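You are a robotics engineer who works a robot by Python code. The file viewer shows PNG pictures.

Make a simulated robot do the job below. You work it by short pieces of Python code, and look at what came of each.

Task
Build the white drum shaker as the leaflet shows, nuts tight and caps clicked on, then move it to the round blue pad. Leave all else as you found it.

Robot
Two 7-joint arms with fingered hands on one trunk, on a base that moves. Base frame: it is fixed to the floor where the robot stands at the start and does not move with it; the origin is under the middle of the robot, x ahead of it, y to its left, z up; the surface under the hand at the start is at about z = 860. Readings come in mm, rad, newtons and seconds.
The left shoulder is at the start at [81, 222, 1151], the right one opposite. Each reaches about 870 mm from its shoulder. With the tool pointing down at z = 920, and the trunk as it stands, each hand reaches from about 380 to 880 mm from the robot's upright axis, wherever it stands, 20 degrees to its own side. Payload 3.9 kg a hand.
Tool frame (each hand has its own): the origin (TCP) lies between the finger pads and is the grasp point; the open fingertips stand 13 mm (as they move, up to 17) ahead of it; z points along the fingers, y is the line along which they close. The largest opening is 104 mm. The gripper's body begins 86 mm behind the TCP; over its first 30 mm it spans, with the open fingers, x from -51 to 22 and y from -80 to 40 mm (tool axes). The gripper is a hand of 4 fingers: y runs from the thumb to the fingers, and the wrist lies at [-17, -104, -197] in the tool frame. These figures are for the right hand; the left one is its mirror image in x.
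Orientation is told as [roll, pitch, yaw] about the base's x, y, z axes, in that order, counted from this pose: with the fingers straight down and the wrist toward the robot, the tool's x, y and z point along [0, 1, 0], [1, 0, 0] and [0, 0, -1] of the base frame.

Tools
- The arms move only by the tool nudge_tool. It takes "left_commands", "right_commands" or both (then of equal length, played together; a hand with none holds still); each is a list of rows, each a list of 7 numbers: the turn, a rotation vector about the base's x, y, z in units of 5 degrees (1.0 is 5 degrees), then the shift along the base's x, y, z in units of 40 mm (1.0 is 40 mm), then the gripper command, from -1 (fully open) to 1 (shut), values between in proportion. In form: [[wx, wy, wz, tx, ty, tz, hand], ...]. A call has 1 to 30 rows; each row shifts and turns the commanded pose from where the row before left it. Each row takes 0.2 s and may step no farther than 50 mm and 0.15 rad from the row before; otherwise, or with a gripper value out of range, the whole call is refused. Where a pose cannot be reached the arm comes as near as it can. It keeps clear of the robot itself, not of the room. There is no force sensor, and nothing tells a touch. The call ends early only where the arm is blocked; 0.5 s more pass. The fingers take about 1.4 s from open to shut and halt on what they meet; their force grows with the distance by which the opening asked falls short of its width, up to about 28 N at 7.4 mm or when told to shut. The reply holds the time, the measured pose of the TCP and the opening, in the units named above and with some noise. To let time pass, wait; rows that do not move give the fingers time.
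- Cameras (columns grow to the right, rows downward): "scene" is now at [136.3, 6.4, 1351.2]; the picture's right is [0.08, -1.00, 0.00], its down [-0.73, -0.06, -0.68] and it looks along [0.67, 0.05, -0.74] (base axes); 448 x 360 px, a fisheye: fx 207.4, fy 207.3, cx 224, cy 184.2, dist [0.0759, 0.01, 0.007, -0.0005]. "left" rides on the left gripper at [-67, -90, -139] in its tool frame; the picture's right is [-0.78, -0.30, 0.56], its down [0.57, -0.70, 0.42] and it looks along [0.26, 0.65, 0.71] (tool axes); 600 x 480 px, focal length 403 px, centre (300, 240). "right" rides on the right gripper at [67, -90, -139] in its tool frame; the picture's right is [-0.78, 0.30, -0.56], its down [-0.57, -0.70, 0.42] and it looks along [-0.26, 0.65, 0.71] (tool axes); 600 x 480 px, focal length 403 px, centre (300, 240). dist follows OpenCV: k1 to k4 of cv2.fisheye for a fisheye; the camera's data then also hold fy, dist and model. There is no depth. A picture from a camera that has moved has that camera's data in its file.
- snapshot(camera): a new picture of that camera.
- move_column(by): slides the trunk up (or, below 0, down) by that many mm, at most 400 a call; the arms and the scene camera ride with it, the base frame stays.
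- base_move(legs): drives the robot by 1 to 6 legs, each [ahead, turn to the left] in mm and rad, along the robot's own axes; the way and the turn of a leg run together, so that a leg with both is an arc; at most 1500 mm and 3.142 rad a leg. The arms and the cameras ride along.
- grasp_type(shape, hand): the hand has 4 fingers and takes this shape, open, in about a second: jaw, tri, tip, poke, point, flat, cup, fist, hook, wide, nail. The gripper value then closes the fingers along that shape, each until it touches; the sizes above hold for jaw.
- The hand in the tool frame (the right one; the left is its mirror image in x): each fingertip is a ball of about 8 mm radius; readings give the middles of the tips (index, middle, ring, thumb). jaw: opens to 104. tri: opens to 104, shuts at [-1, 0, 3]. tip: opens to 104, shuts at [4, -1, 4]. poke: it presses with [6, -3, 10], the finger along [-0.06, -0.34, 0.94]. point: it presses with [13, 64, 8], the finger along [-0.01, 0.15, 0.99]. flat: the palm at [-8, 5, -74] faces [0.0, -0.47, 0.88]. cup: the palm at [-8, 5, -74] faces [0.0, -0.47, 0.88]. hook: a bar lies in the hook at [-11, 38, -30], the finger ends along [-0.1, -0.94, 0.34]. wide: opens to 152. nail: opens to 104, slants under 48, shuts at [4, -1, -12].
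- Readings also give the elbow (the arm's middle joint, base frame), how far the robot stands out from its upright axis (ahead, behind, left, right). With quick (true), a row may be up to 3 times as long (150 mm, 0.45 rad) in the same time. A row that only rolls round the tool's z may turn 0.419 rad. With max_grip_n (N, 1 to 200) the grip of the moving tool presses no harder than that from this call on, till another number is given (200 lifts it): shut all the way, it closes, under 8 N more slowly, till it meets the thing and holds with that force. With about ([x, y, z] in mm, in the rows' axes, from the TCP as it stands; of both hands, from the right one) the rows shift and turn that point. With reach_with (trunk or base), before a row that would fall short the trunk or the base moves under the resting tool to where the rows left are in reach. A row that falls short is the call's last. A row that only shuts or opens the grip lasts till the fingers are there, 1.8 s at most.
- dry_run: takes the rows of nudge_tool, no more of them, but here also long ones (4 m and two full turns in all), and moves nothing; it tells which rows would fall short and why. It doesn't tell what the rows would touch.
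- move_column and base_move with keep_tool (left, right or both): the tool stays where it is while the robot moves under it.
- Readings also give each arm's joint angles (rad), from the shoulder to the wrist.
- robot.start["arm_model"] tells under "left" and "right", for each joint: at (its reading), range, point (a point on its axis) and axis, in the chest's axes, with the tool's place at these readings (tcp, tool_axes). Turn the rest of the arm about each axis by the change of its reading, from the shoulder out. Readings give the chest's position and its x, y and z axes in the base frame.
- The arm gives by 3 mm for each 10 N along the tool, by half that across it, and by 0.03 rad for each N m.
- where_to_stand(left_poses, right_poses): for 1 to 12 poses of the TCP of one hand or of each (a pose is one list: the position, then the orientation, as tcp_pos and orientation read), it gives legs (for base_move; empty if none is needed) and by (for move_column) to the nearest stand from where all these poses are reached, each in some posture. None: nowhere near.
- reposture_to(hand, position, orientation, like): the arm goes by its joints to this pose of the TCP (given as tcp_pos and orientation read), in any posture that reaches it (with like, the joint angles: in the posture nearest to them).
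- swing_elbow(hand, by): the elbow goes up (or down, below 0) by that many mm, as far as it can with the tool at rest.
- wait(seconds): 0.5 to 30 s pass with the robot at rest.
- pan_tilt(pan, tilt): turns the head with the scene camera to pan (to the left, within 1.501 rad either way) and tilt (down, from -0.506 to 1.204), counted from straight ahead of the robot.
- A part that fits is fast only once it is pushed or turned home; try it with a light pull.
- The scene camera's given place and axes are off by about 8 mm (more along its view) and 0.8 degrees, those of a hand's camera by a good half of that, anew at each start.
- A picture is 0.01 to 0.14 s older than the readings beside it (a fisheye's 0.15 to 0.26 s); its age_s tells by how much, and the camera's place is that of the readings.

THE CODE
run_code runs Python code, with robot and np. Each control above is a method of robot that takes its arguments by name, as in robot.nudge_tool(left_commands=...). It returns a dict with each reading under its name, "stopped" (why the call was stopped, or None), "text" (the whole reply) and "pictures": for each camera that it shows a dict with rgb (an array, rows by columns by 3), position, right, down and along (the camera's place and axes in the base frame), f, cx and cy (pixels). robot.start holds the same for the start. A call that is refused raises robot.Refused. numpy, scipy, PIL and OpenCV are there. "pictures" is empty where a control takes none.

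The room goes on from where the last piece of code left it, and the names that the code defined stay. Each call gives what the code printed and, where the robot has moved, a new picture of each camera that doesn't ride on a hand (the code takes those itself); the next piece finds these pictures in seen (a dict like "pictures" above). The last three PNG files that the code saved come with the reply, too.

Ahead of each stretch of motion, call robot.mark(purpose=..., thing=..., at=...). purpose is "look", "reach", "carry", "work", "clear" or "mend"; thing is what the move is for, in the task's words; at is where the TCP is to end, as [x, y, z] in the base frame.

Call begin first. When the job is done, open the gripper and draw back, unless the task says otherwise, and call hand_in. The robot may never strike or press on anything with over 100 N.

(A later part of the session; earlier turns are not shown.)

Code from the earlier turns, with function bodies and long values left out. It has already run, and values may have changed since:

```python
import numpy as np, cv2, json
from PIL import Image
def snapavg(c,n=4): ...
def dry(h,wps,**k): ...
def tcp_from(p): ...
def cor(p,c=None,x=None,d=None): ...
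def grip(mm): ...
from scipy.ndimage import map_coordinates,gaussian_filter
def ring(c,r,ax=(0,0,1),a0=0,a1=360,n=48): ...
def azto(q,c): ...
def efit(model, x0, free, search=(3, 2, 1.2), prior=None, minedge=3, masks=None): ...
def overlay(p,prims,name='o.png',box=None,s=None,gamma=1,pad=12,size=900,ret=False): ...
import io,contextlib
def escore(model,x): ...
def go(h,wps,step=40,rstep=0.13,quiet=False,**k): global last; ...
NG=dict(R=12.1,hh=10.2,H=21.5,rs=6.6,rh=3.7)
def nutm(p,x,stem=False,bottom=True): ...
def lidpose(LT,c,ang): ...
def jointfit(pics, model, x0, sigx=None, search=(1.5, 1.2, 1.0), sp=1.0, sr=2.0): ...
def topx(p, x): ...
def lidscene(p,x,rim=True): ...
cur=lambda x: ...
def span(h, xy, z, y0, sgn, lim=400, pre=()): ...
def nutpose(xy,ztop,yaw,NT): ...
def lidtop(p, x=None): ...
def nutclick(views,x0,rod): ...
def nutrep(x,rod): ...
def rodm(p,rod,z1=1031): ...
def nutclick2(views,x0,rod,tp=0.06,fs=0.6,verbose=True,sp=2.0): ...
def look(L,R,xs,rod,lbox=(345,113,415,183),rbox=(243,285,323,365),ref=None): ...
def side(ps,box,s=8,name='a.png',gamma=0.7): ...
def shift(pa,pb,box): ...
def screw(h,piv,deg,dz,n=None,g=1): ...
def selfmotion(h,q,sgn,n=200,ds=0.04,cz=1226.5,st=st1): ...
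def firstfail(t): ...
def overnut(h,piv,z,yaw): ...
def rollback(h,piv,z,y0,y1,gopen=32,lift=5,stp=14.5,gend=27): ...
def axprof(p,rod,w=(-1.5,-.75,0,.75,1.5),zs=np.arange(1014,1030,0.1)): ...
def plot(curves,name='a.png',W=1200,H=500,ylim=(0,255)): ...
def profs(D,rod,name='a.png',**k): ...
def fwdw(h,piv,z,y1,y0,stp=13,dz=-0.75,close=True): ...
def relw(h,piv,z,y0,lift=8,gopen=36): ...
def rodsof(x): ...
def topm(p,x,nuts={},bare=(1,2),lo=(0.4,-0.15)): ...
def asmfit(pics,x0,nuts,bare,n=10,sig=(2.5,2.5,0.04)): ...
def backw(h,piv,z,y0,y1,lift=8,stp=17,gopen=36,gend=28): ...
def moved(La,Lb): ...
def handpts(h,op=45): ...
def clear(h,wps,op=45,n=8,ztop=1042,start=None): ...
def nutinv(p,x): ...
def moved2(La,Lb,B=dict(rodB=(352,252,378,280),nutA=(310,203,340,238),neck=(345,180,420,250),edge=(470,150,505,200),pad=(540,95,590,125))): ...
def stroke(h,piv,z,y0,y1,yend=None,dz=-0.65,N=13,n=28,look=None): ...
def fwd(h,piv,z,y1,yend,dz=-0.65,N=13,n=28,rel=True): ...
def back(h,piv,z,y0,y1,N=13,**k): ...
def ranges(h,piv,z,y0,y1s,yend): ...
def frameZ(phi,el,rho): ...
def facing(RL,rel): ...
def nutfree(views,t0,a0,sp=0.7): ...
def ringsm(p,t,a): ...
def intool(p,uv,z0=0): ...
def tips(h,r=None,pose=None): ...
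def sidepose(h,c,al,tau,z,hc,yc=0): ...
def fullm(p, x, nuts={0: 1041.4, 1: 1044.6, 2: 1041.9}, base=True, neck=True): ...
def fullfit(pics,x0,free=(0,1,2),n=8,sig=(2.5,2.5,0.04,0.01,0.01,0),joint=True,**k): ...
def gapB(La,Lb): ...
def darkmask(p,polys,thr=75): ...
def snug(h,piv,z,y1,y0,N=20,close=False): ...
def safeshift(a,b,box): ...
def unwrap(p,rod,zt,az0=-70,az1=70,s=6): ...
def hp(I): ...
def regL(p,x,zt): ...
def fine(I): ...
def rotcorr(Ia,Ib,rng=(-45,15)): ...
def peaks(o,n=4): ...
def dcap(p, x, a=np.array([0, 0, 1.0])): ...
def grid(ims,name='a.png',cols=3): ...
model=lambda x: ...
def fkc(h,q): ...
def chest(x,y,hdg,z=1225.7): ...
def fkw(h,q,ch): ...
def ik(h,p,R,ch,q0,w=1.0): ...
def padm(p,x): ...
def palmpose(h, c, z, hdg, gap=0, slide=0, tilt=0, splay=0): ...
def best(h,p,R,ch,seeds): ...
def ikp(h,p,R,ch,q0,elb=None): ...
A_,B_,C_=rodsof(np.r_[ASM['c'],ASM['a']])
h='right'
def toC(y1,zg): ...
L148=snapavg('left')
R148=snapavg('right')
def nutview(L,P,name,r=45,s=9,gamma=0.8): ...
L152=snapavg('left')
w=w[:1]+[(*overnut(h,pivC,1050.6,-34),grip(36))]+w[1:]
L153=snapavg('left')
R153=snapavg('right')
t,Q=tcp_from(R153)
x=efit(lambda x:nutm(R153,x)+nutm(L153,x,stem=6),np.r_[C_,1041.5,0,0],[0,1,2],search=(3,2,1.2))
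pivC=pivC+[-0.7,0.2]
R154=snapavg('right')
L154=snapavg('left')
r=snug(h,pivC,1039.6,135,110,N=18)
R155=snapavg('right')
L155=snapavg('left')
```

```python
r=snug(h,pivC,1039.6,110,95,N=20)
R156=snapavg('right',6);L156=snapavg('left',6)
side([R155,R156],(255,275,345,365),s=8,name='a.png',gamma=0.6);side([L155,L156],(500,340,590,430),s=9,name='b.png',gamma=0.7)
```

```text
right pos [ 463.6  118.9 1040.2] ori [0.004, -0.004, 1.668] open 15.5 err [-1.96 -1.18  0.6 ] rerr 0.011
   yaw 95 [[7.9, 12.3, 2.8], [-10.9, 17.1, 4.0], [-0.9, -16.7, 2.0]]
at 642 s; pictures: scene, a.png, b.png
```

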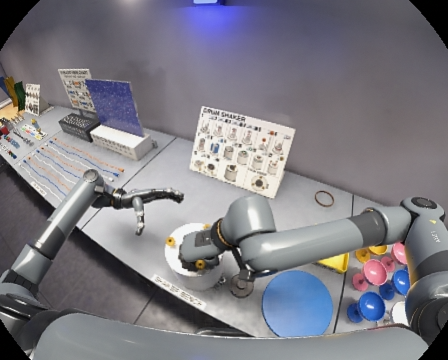

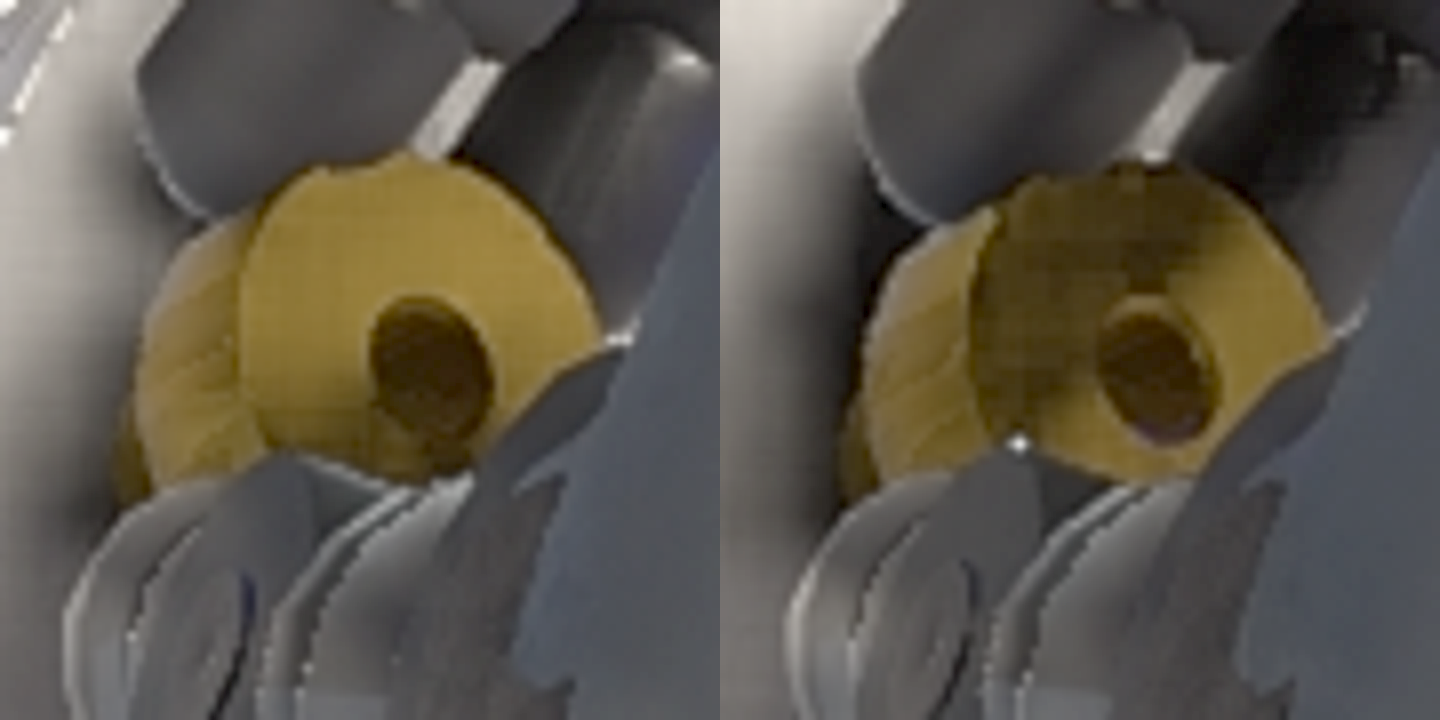

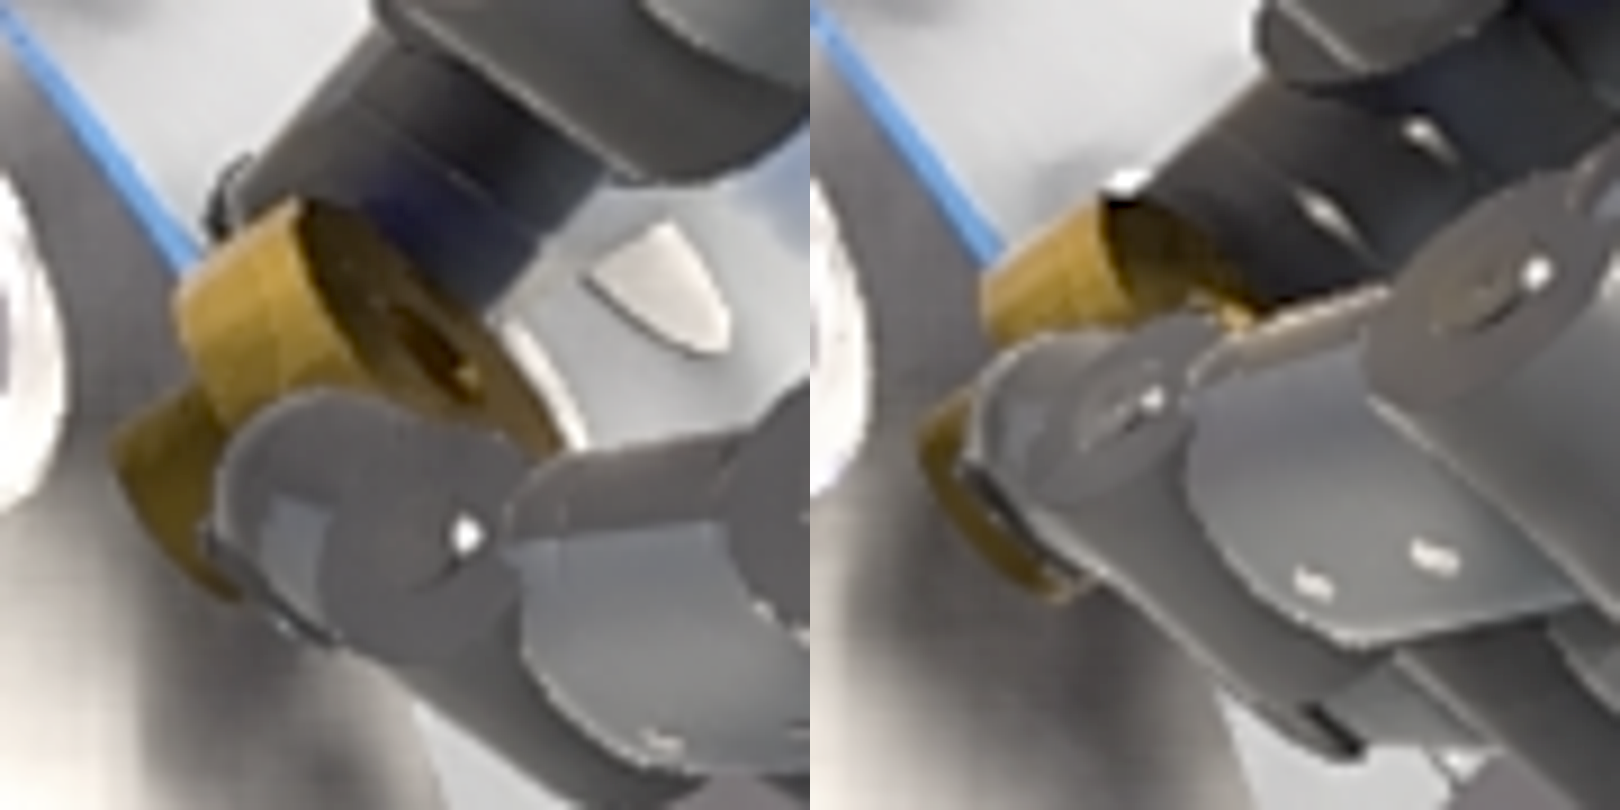

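```python
def nutstrip(p,z0=1040.6,x0=None):
    t,Q=tcp_from(p);c0=t+Q@[-2,0,0];c0[2]=z0
    def md(x):
        q=cor(p);az=azto(q,x[:3]);tt=np.array(x[:3])
        return [(p,*ring(tt,NG['rh']-.2,n=24)),(p,*ring(tt,NG['R']-.2,a0=az-85,a1=az-20,n=14)),(p,*ring(tt-[0,0,NG['hh']],NG['R'],a0=az-85,a1=az-20,n=14))]
    best_=[]
    for dx in(-1.5,0,1.5):
        for dy in(-1.5,0,1.5):
            with contextlib.redirect_stdout(io.StringIO()):x=efit(md,c0+[dx,dy,0],[0,1],search=(3,2,1.2))
            best_.append((escore(md,x),x))
    x=max(best_,key=lambda t:t[0])[1];I=unwrap(p,x[:2],x[2],az0=-85,az1=10);return I,Q.T@(x-t),x
def strips(ps,name='a.png'):
    T=[]
    for p in ps:
        I,nt,x=nutstrip(p);print(nt.round(1),x.round(1));g=I[...,0]+I[...,1];g=g/gaussian_filter(g,(30,30));T.append(np.clip(128+(g-1)*1100,0,255)[20:230]);T.append(np.zeros((4,g.shape[1])))
    Image.fromarray(np.vstack(T).astype(np.uint8)).save(name)
strips([R153,R154,R155,R156])
```

```text
[-1.6  1.6 -0.4] [ 466.9  119.1 1040.6]
[-2.   1.7 -0.2] [ 465.8  120.9 1040.6]
[-3.6  0.9 -1. ] [ 468.4  121.2 1040.6]
[-4.3  0.4 -0.7] [ 468.2  119.9 1040.6]
at 642 s; pictures: a.png
```

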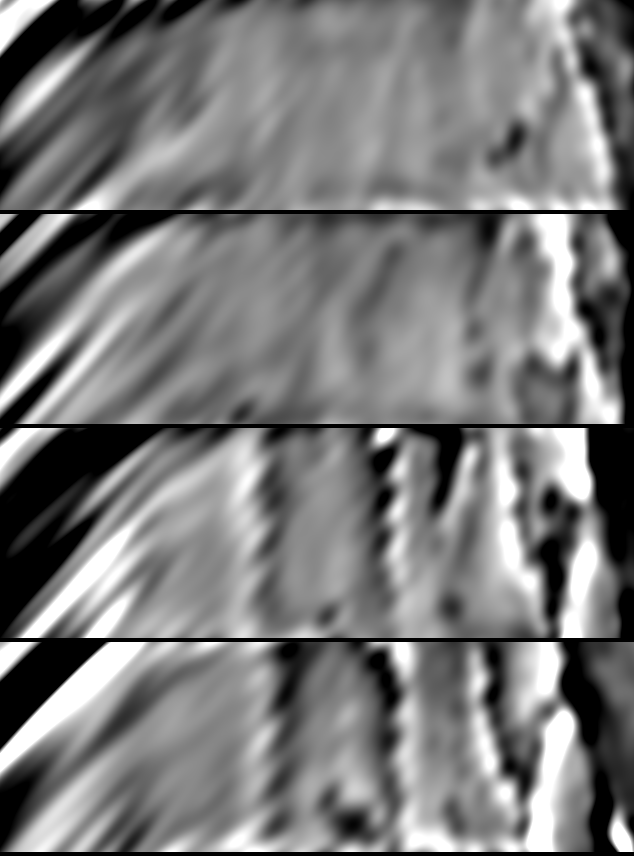

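```python
def nutstrip(p,z0=1040.6,a0=-85,a1=20):
    t,Q=tcp_from(p);c0=t+Q@[-2.5,1,0];c0[2]=z0
    q=cor(p)
    def md(x):
        az=azto(q,x[:3]);tt=np.array(x[:3])
        return [(p,*ring(tt,NG['rh']-.2,n=24)),(p,*ring(tt,NG['R']-.2,a0=az-85,a1=az+5,n=14)),(p,*ring(tt-[0,0,NG['hh']],NG['R'],a0=az-70,a1=az+5,n=14))]
    best_=[]
    for dx in(-1.5,0,1.5):
        for dy in(-1.5,0,1.5):
            with contextlib.redirect_stdout(io.StringIO()):x=efit(md,c0+[dx,dy,0],[0,1,2],search=(3,2,1.2))
            best_.append((escore(md,x),x))
    x=max(best_,key=lambda t:t[0])[1];I=unwrap(p,x[:2],x[2],az0=a0,az1=a1);return I,Q.T@(x-t),x,md
ims=[]
for p in(R153,R154,R155,R156):
    I,nt,x,md=nutstrip(p);ims.append(overlay(p,md(x),box=(255,275,345,365),s=4,ret=True));ims.append(np.clip(I,0,255).astype(np.uint8));print(nt,x)
grid(ims,cols=2)
```

```text
[-2.86  3.79  2.68] [ 465.02  120.67 1037.48]
[-3.11  3.02  2.68] [ 465.62  122.67 1037.74]
[-2.77 -0.53 -3.13] [ 468.14  119.62 1042.7 ]
[-2.16 -2.78 -6.08] [ 466.45  116.46 1046.03]
at 642 s; pictures: a.png
```

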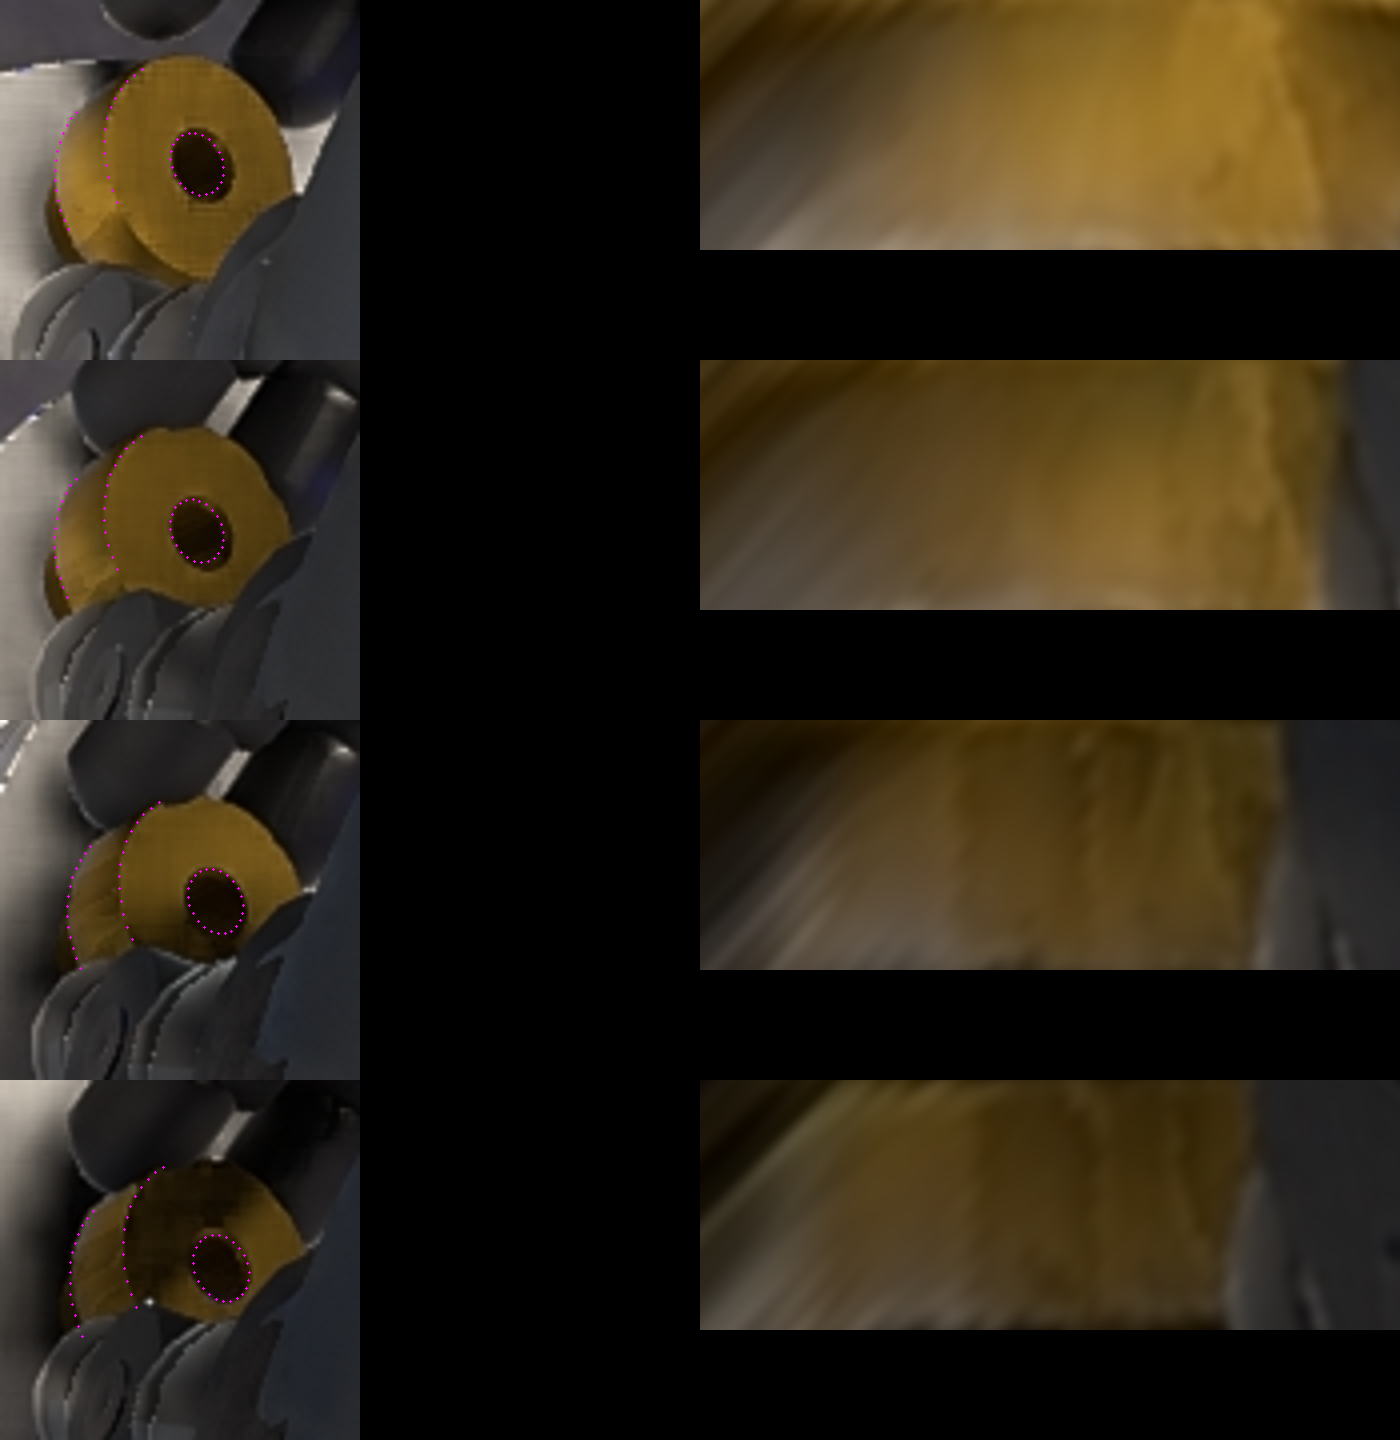

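```python
def nutstrip(p,z0=1040.6,a0=-75,a1=5):
    t,Q=tcp_from(p);c0=t+Q@[-2.5,1,0];c0[2]=t[2]+0.8
    q=cor(p)
    def md(x):
        az=azto(q,x[:3]);tt=np.array(x[:3])
        return [(p,*ring(tt,NG['rh']-.2,n=24)),(p,*ring(tt,NG['R']-.2,a0=az-85,a1=az-5,n=14)),(p,*ring(tt-[0,0,NG['hh']],NG['R'],a0=az-70,a1=az-5,n=14))]
    best_=[]
    for dx in(-1.5,0,1.5):
        for dy in(-1.5,0,1.5):
            with contextlib.redirect_stdout(io.StringIO()):x=efit(md,c0+[dx,dy,0],[0,1],search=(3,2,1.2))
            best_.append((escore(md,x),x))
    x=max(best_,key=lambda t:t[0])[1];I=unwrap(p,x[:2],x[2],az0=a0,az1=a1);return I,Q.T@(x-t),x
pivC=pivC+[1.8,0.5]
r=snug(h,pivC,1039.6,95,75,N=20)
R157=snapavg('right',6);L157=snapavg('left',6)
strips([R155,R156,R157],'a.png');side([R156,R157],(255,275,345,365),s=8,name='b.png',gamma=0.6)
```

```text
right pos [ 465.1  120.5 1039.7] ori [0.006, -0.007, 1.314] open 14.7 err [-2.17 -0.72  0.1 ] rerr 0.010
   yaw 75 [[7.9, 8.9, 2.7], [-10.9, 17.1, 4.0], [2.2, -14.9, 1.4]]
[-3.7  0.9 -0.8] [ 468.5  121.3 1040.4]
[-4.3  0.3 -0.8] [ 468.3  119.8 1040.8]
[-0.5 -0.7 -0.8] [ 465.6  118.4 1042.3]
at 643 s; pictures: scene, a.png, b.png
```

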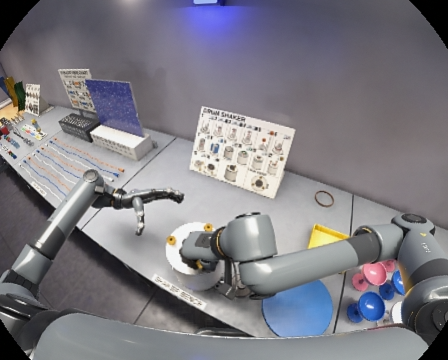

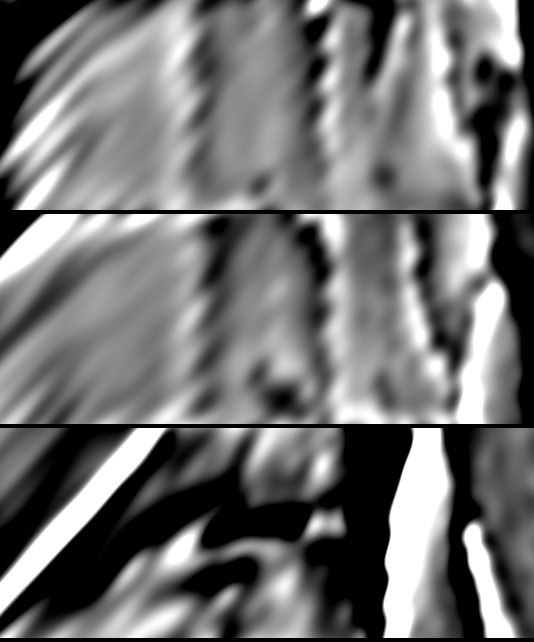

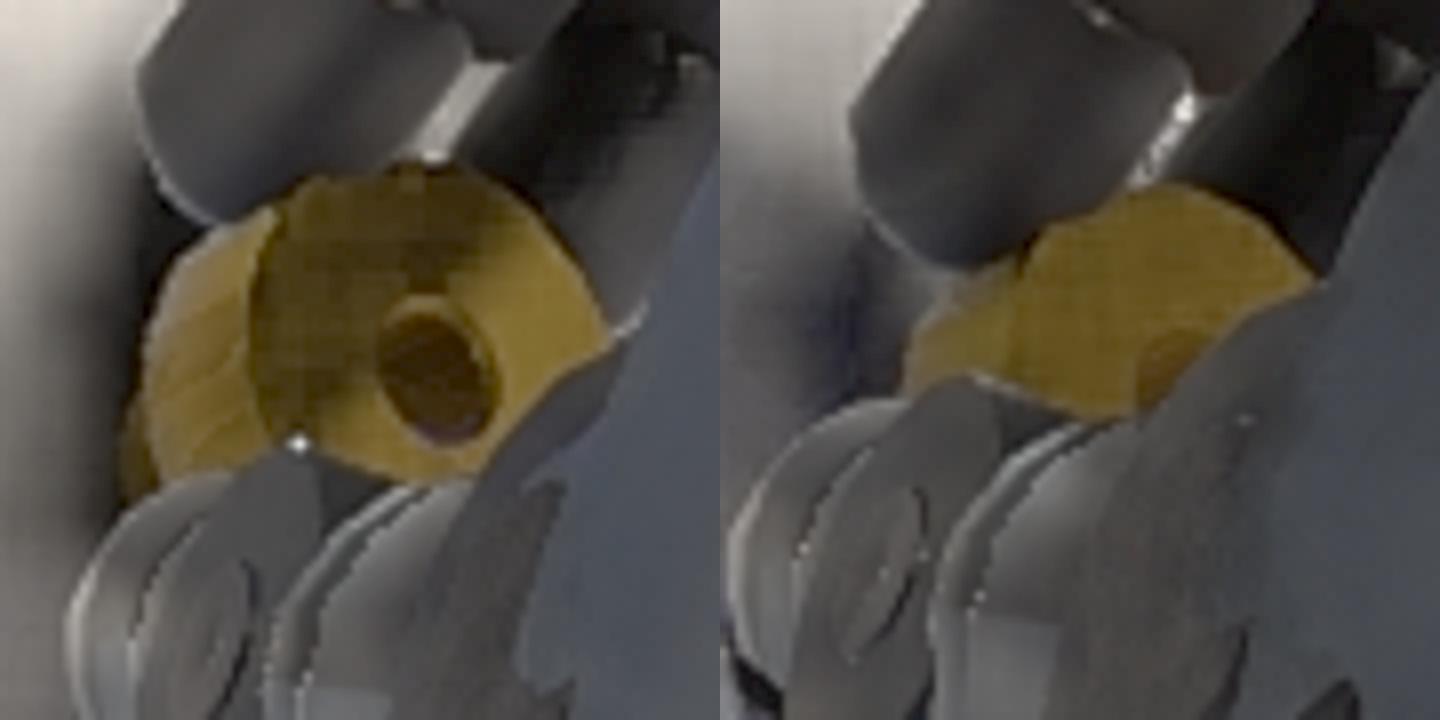

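```python
w=[(*overnut(h,pivC,1039.6,75),grip(26)),(*overnut(h,pivC,1050.6,75),grip(30))]
r=go(h,w,max_grip_n=20);print(r['right_fingertips'])
L158=snapavg('left',6);R158=snapavg('right',6);S158=snapavg('scene',4)
side([L148,L153,L158],(500,340,590,430),s=6,name='a.png',gamma=0.8);side([R158],(235,245,365,385),s=6,name='b.png',gamma=0.6)
```

```text
right pos [ 465.8  118.7 1050. ] ori [0.001, 0.003, 1.309] open 28.6 err [-1.47 -2.52 -0.6 ] rerr 0.003
[[9.5, 22.4, 3.8], [-10.8, 23.1, 4.3], [-29.8, -7.3, -55.7], [0.8, -22.6, 3.0]]
at 645 s; pictures: scene, a.png, b.png
```

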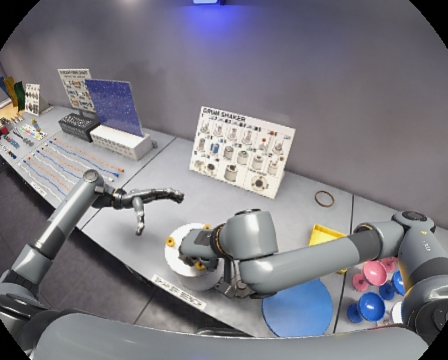

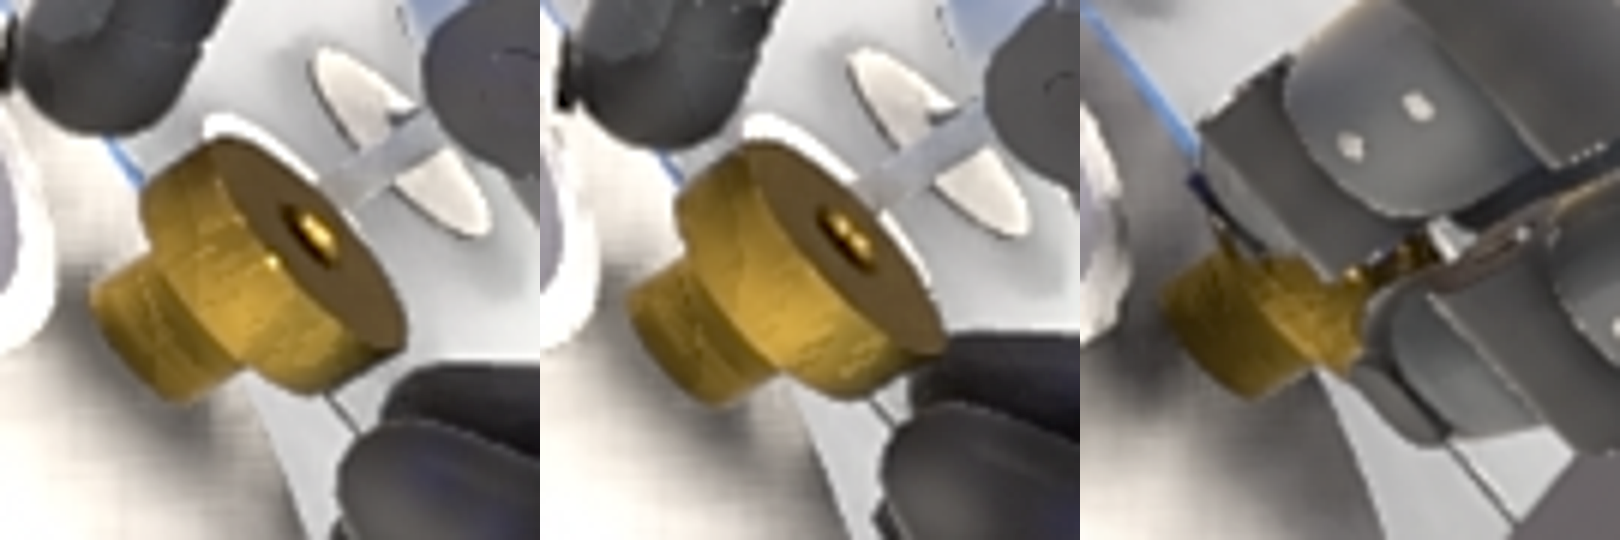

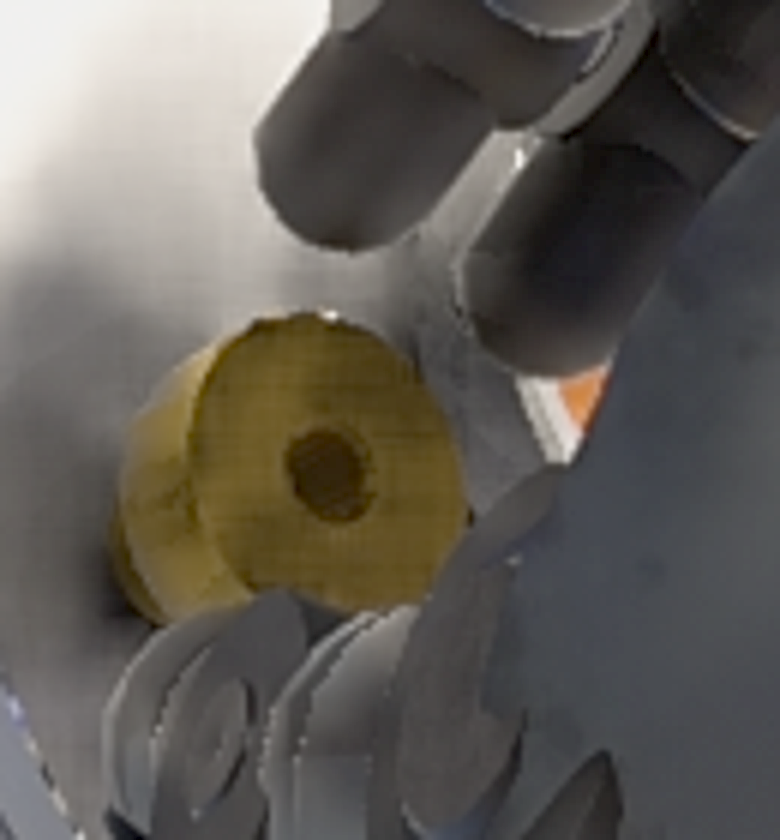

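```python
pivC=pivC+[-0.8,-0.7]
w=[(*overnut(h,pivC,1050.6,y),grip(33)) for y in np.linspace(75,160,6)[1:]]+[(*overnut(h,pivC,1045,163),grip(33)),(*overnut(h,pivC,1039.2,163),grip(31))]
print(firstfail(dry(h,w,rstep=0.42)))
r=go(h,w,rstep=0.41,max_grip_n=20);print(r['right_fingertips'])
L159=snapavg('left',6);R159=snapavg('right',6);t,Q=tcp_from(R159)
x=efit(lambda x:nutm(R159,x)+nutm(L159,x,stem=6),np.r_[C_+[0,-1],1040.5,0,0],[0,1,2],search=(3,2,1.2));print(x,t,Q.T@(x[:3]-t))
side([L148,L153,L159],(500,340,590,430),s=6,name='a.png',gamma=0.8);side([R153,R159],(255,275,345,365),s=8,name='b.png',gamma=0.6)
```

```text
None
right pos [ 468.1  117.1 1038.8] ori [-0.003, 0.003, 2.85] open 30.6 err [-0.07 -1.5  -0.4 ] rerr 0.007
[[8.3, 23.3, 3.6], [-10.8, 23.1, 4.3], [-30.1, -6.6, -53.3], [-0.8, -24.7, 2.9]]
  fit n 137 inl 79 med 0.40
[ 466.98  121.08 1039.89    0.      0.  ] [ 467.67  118.33 1039.12] [-2.44  1.45 -0.77]
at 647 s; pictures: scene, a.png, b.png
```

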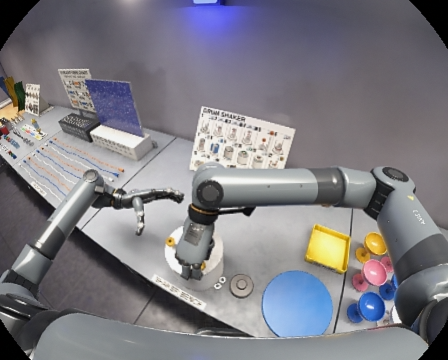

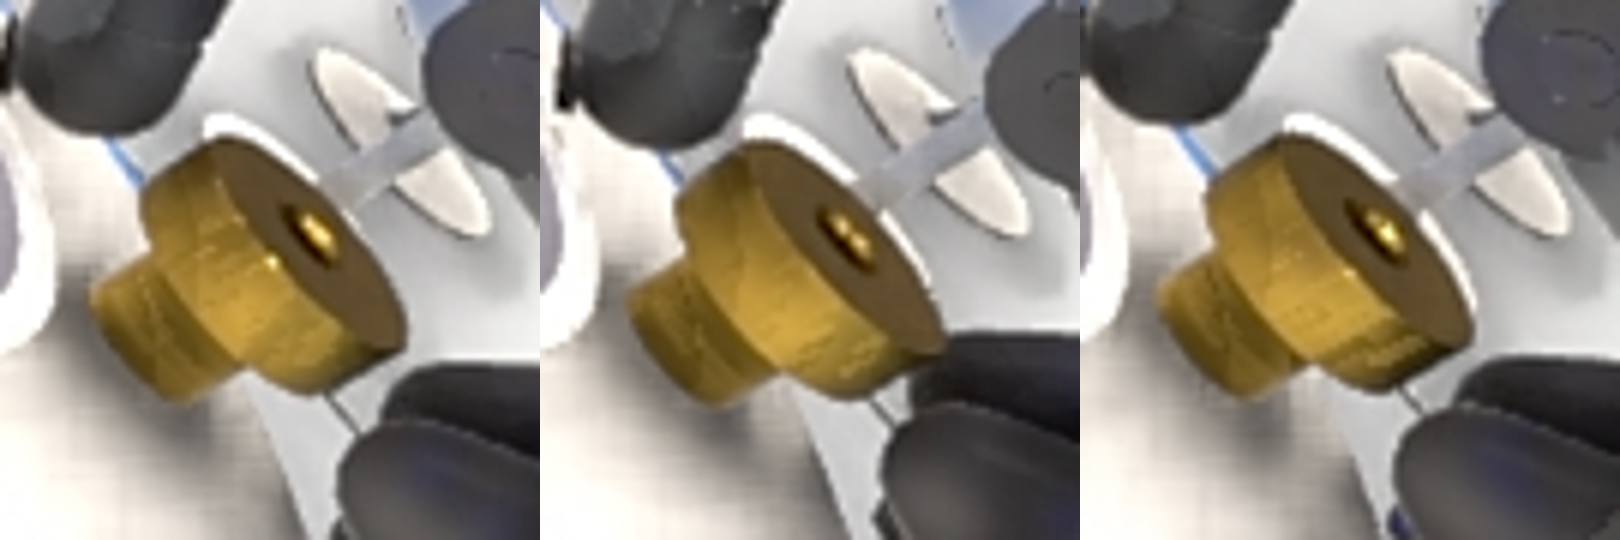

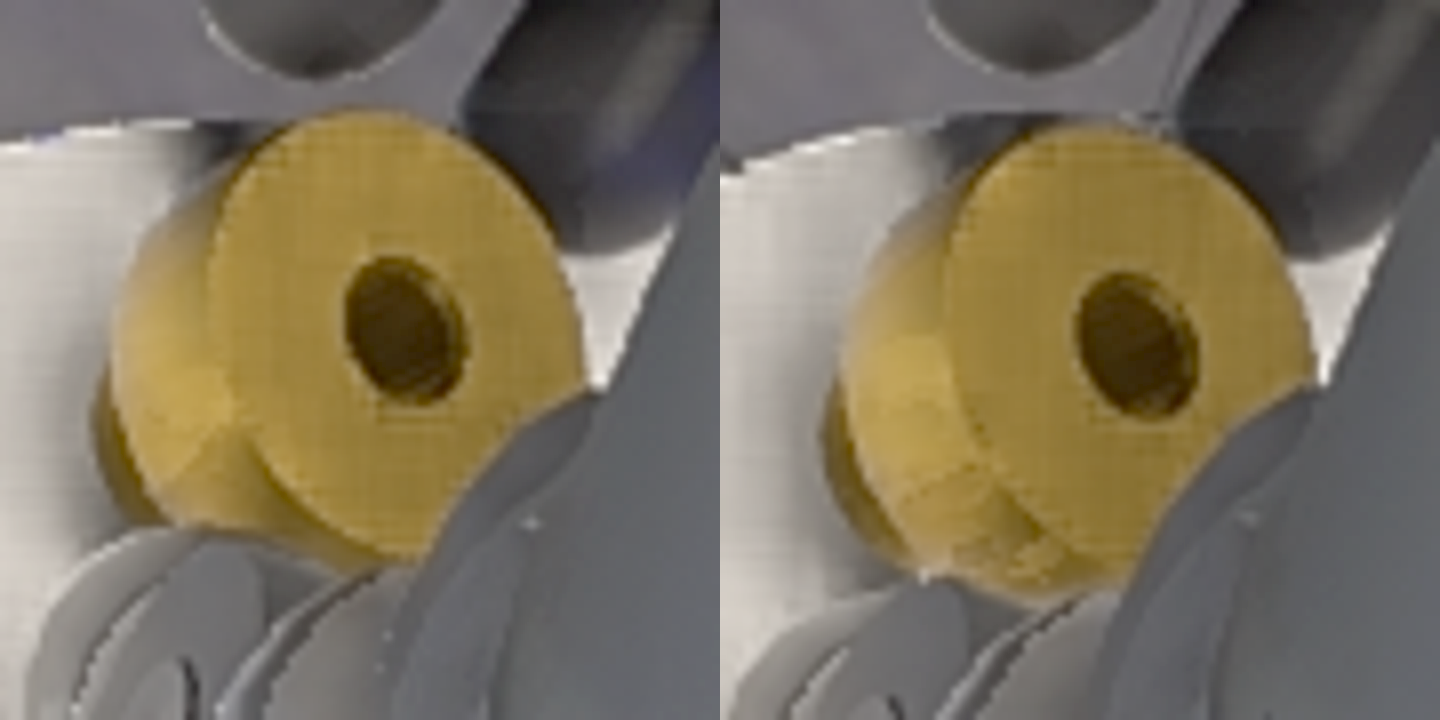

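```python
pivC=pivC+[-0.6,0.8]
r=go(h,[(*overnut(h,pivC,1039.2,163),1)]*3+fwdw(h,pivC,1039.2,163,143,stp=5,dz=0,close=False),rstep=0.41,max_grip_n=22);print(r['right_fingertips'])
L160=snapavg('left',6);R160=snapavg('right',6)
side([L159,L160],(500,340,590,430),s=9,name='a.png',gamma=0.8);side([R159,R160],(255,275,345,365),s=8,name='b.png',gamma=0.6)
strips([R159,R160],'c.png')
```

```text
right pos [ 465.9  118.4 1038.9] ori [0.004, 0.0, 2.5] open 16.8 err [-1.05 -1.16 -0.3 ] rerr 0.006
[[7.9, 12.8, 2.7], [-11.0, 13.8, 3.0], [-30.3, -6.0, -64.3], [-2.1, -18.6, 2.0]]
[-2.6  1.  -0.8] [ 467.5  121.1 1039.9]
[-2.4 -0.7 -0.8] [ 468.6  120.9 1040.5]
at 649 s; pictures: scene, a.png, b.png, c.png
```

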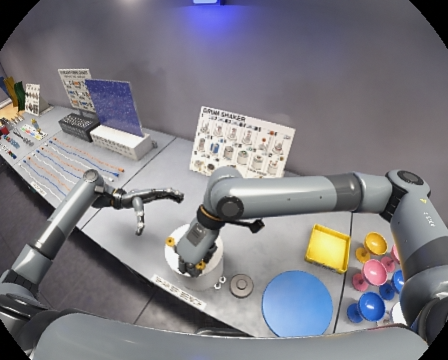

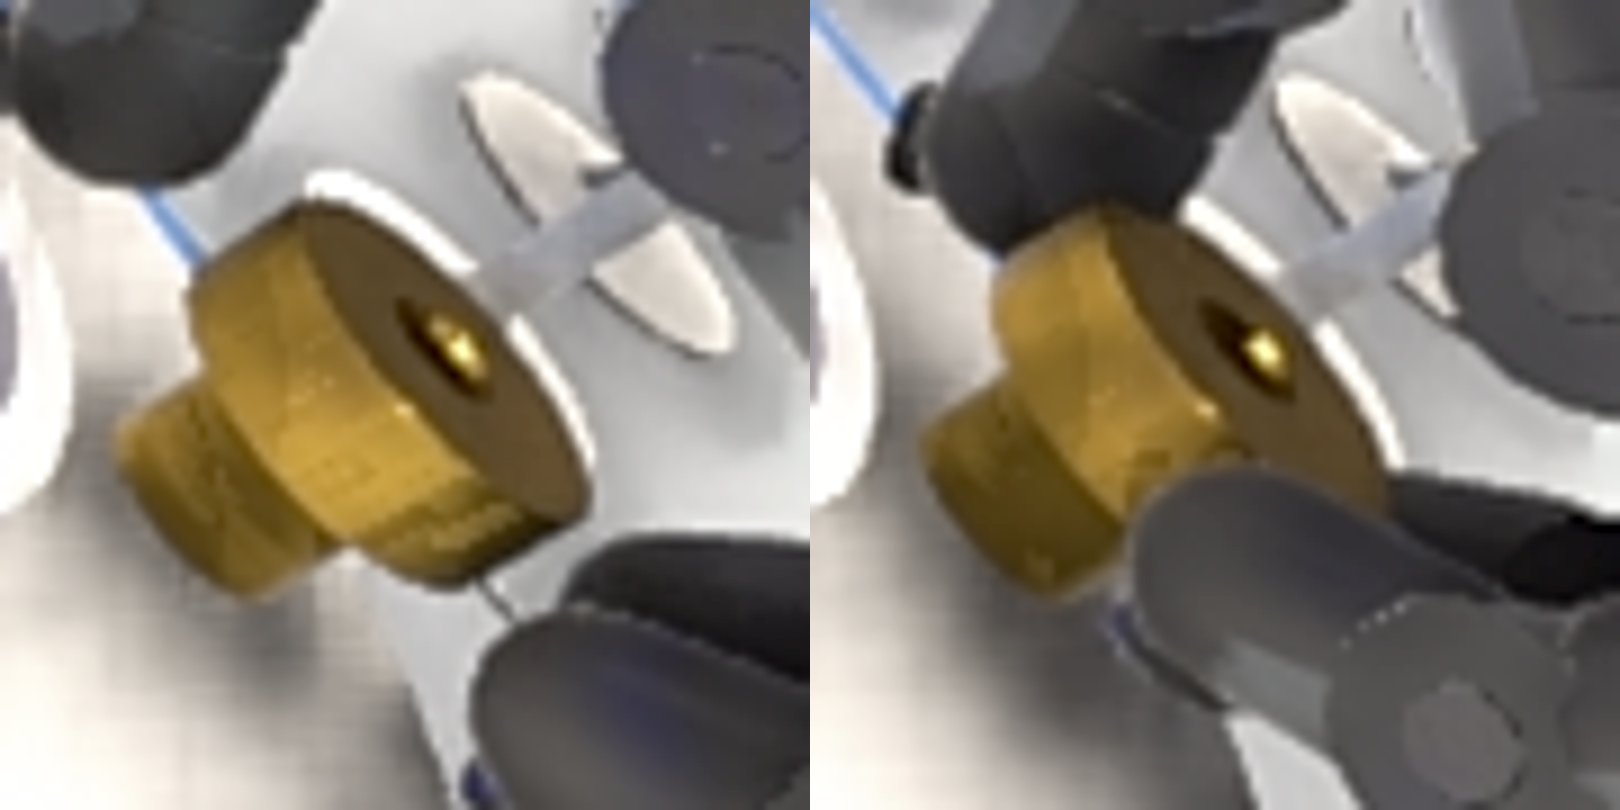

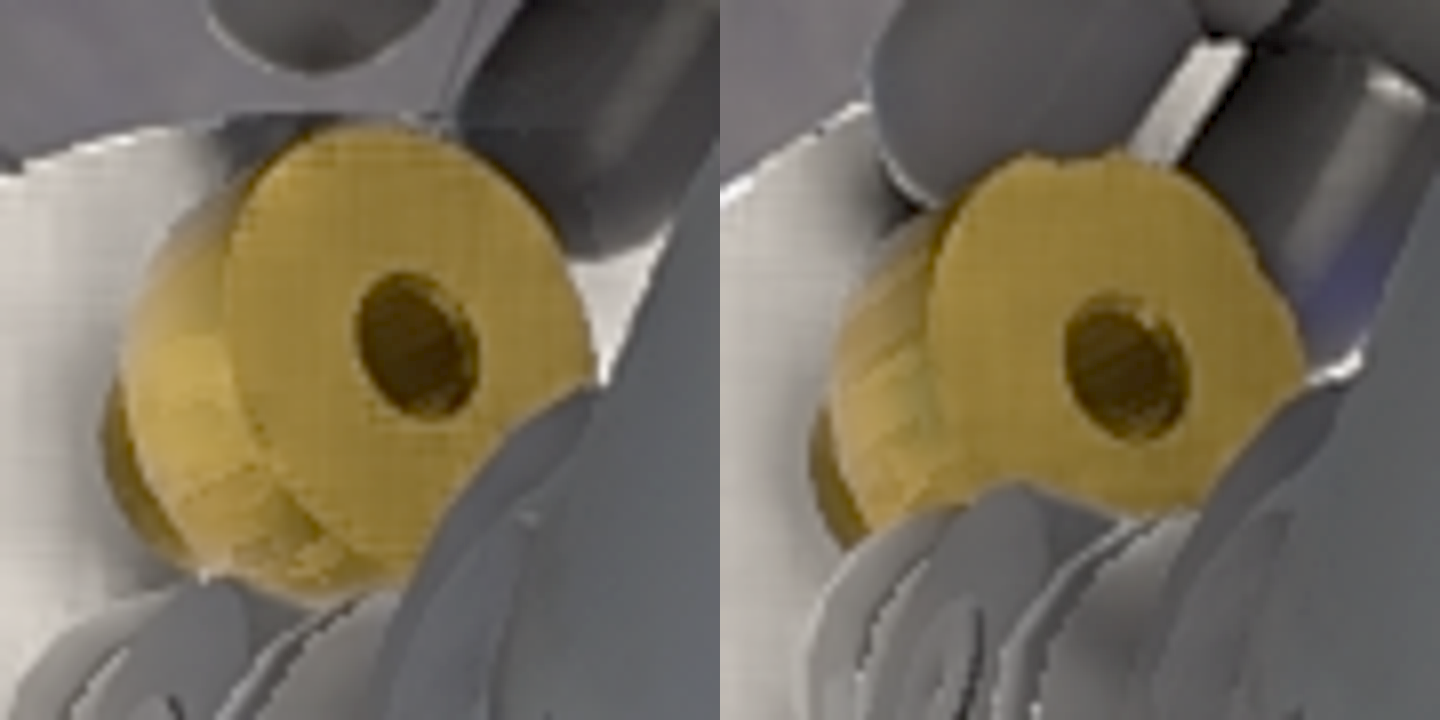

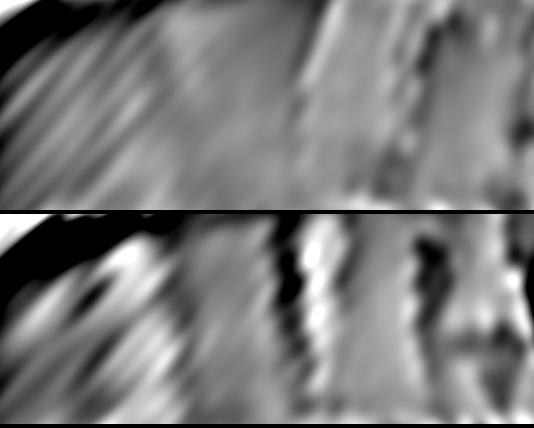

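```python
def lstrip(L,x0):
    md=lambda x:nutm(L,x,stem=6)
    o=[]
    for d in(-0.8,0,0.8):
        with contextlib.redirect_stdout(io.StringIO()):x=efit(md,np.r_[x0[0]+d,x0[1:],0,0],[0,2],search=(2.5,1.5,1.0))
        o.append((escore(md,x),x))
    x=max(o,key=lambda t:t[0])[1];return unwrap(L,x[:2],x[2]),x
T=[];IS=[]
for L in(L148,L152,L153,L154,L159,L160):
    I,x=lstrip(L,[466.8,120,1040.3]);IS.append(I);print(x[:3]);g=I[...,0]+I[...,1];g=g/gaussian_filter(g,(20,20));T.append(np.clip(128+(g-1)*1500,0,255)[20:230]);T.append(np.zeros((4,g.shape[1])))
Image.fromarray(np.vstack(T).astype(np.uint8)).save('a.png')
o=rotcorr(IS[-2],IS[-1],(-30,30));j=np.argsort(-o[:,1])[:8];print(o[j])
print([ (round(a,1),round(b,2)) for a,b in o[::10]])
```

```text
[ 466.92  120.   1041.07]
[ 467.38  120.   1041.4 ]
[ 466.77  120.   1040.54]
[ 466.65  120.   1040.15]
[ 468.76  120.   1039.55]
[ 468.95  120.   1039.39]
[[ 0.15  0.37]
 [ 0.    0.37]
 [ 0.3   0.36]
 [-0.15  0.36]
 [ 0.45  0.35]
 [-0.3   0.34]
 [ 0.6   0.33]
 [-0.45  0.33]]
[(np.float64(-30.0), np.float64(0.02)), (np.float64(-28.5), np.float64(0.11)), (np.float64(-27.0), np.float64(0.09)), (np.float64(-25.5), np.float64(0.02)), (np.float64(-24.0), np.float64(0.02)), (np.float64(-22.5), np.float64(0.02)), (np.float64(-21.0), np.float64(-0.01)), (np.float64(-19.5), np.float64(0.02)), (np.float64(-18.0), np.float64(0.06)), (np.float64(-16.5), np.float64(0.03)), (np.float64(-15.0), np.float64(0.05)), (np.float64(-13.5), np.float64(0.04)), (np.float64(-12.0), np.float64(-0.1)), (np.float64(-10.5), np.float64(-0.18)), (np.float64(-9.0), np.float64(-0.09)), (np.float64(-7.5), np.float64(0.03)), (np.float64(-6.0), np.float64(0.09)), (np.float64(-4.5), np.float64(0.04)), (np.float64(-3.0), np.float64(0.0)), (np.float64(-1.5), np.float64(0.18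)), (np.float64(0.0), np.float64(0.37)), (np.float64(1.5), np.float64(0.2)), (np.float64(3.0), np.float64(-0.02)), (np.float64(4.5), np.float64(-0.11)), (np.float64(6.0), np.float64(-0.15)), (np.float64(7.5), np.float64(-0.07)), (np.float64(9.0), np.float64(0.08)), (np.float64(10.5), np.float64(0.17)), (np.float64(12.0), np.float64(0.08)), (np.float64(13.5), np.float64(-0.11)), (np.float64(15.0), np.float64(-0.1)), (np.float64(16.5), np.float64(0.09)), (np.float64(18.0), np.float64(0.11)), (np.float64(19.5), np.float64(0.01)), (np.float64(21.0), np.float64(-0.01)), (np.float64(22.5), np.float64(0.06)), (np.float64(24.0), np.float64(0.06)), (np.float64(25.5), np.float64(-0.01)), (np.float64(27.0), np.float64(0.01)), (np.float64(28.5), np.float64(0.06))]
at 649 s; pictures: a.png
```

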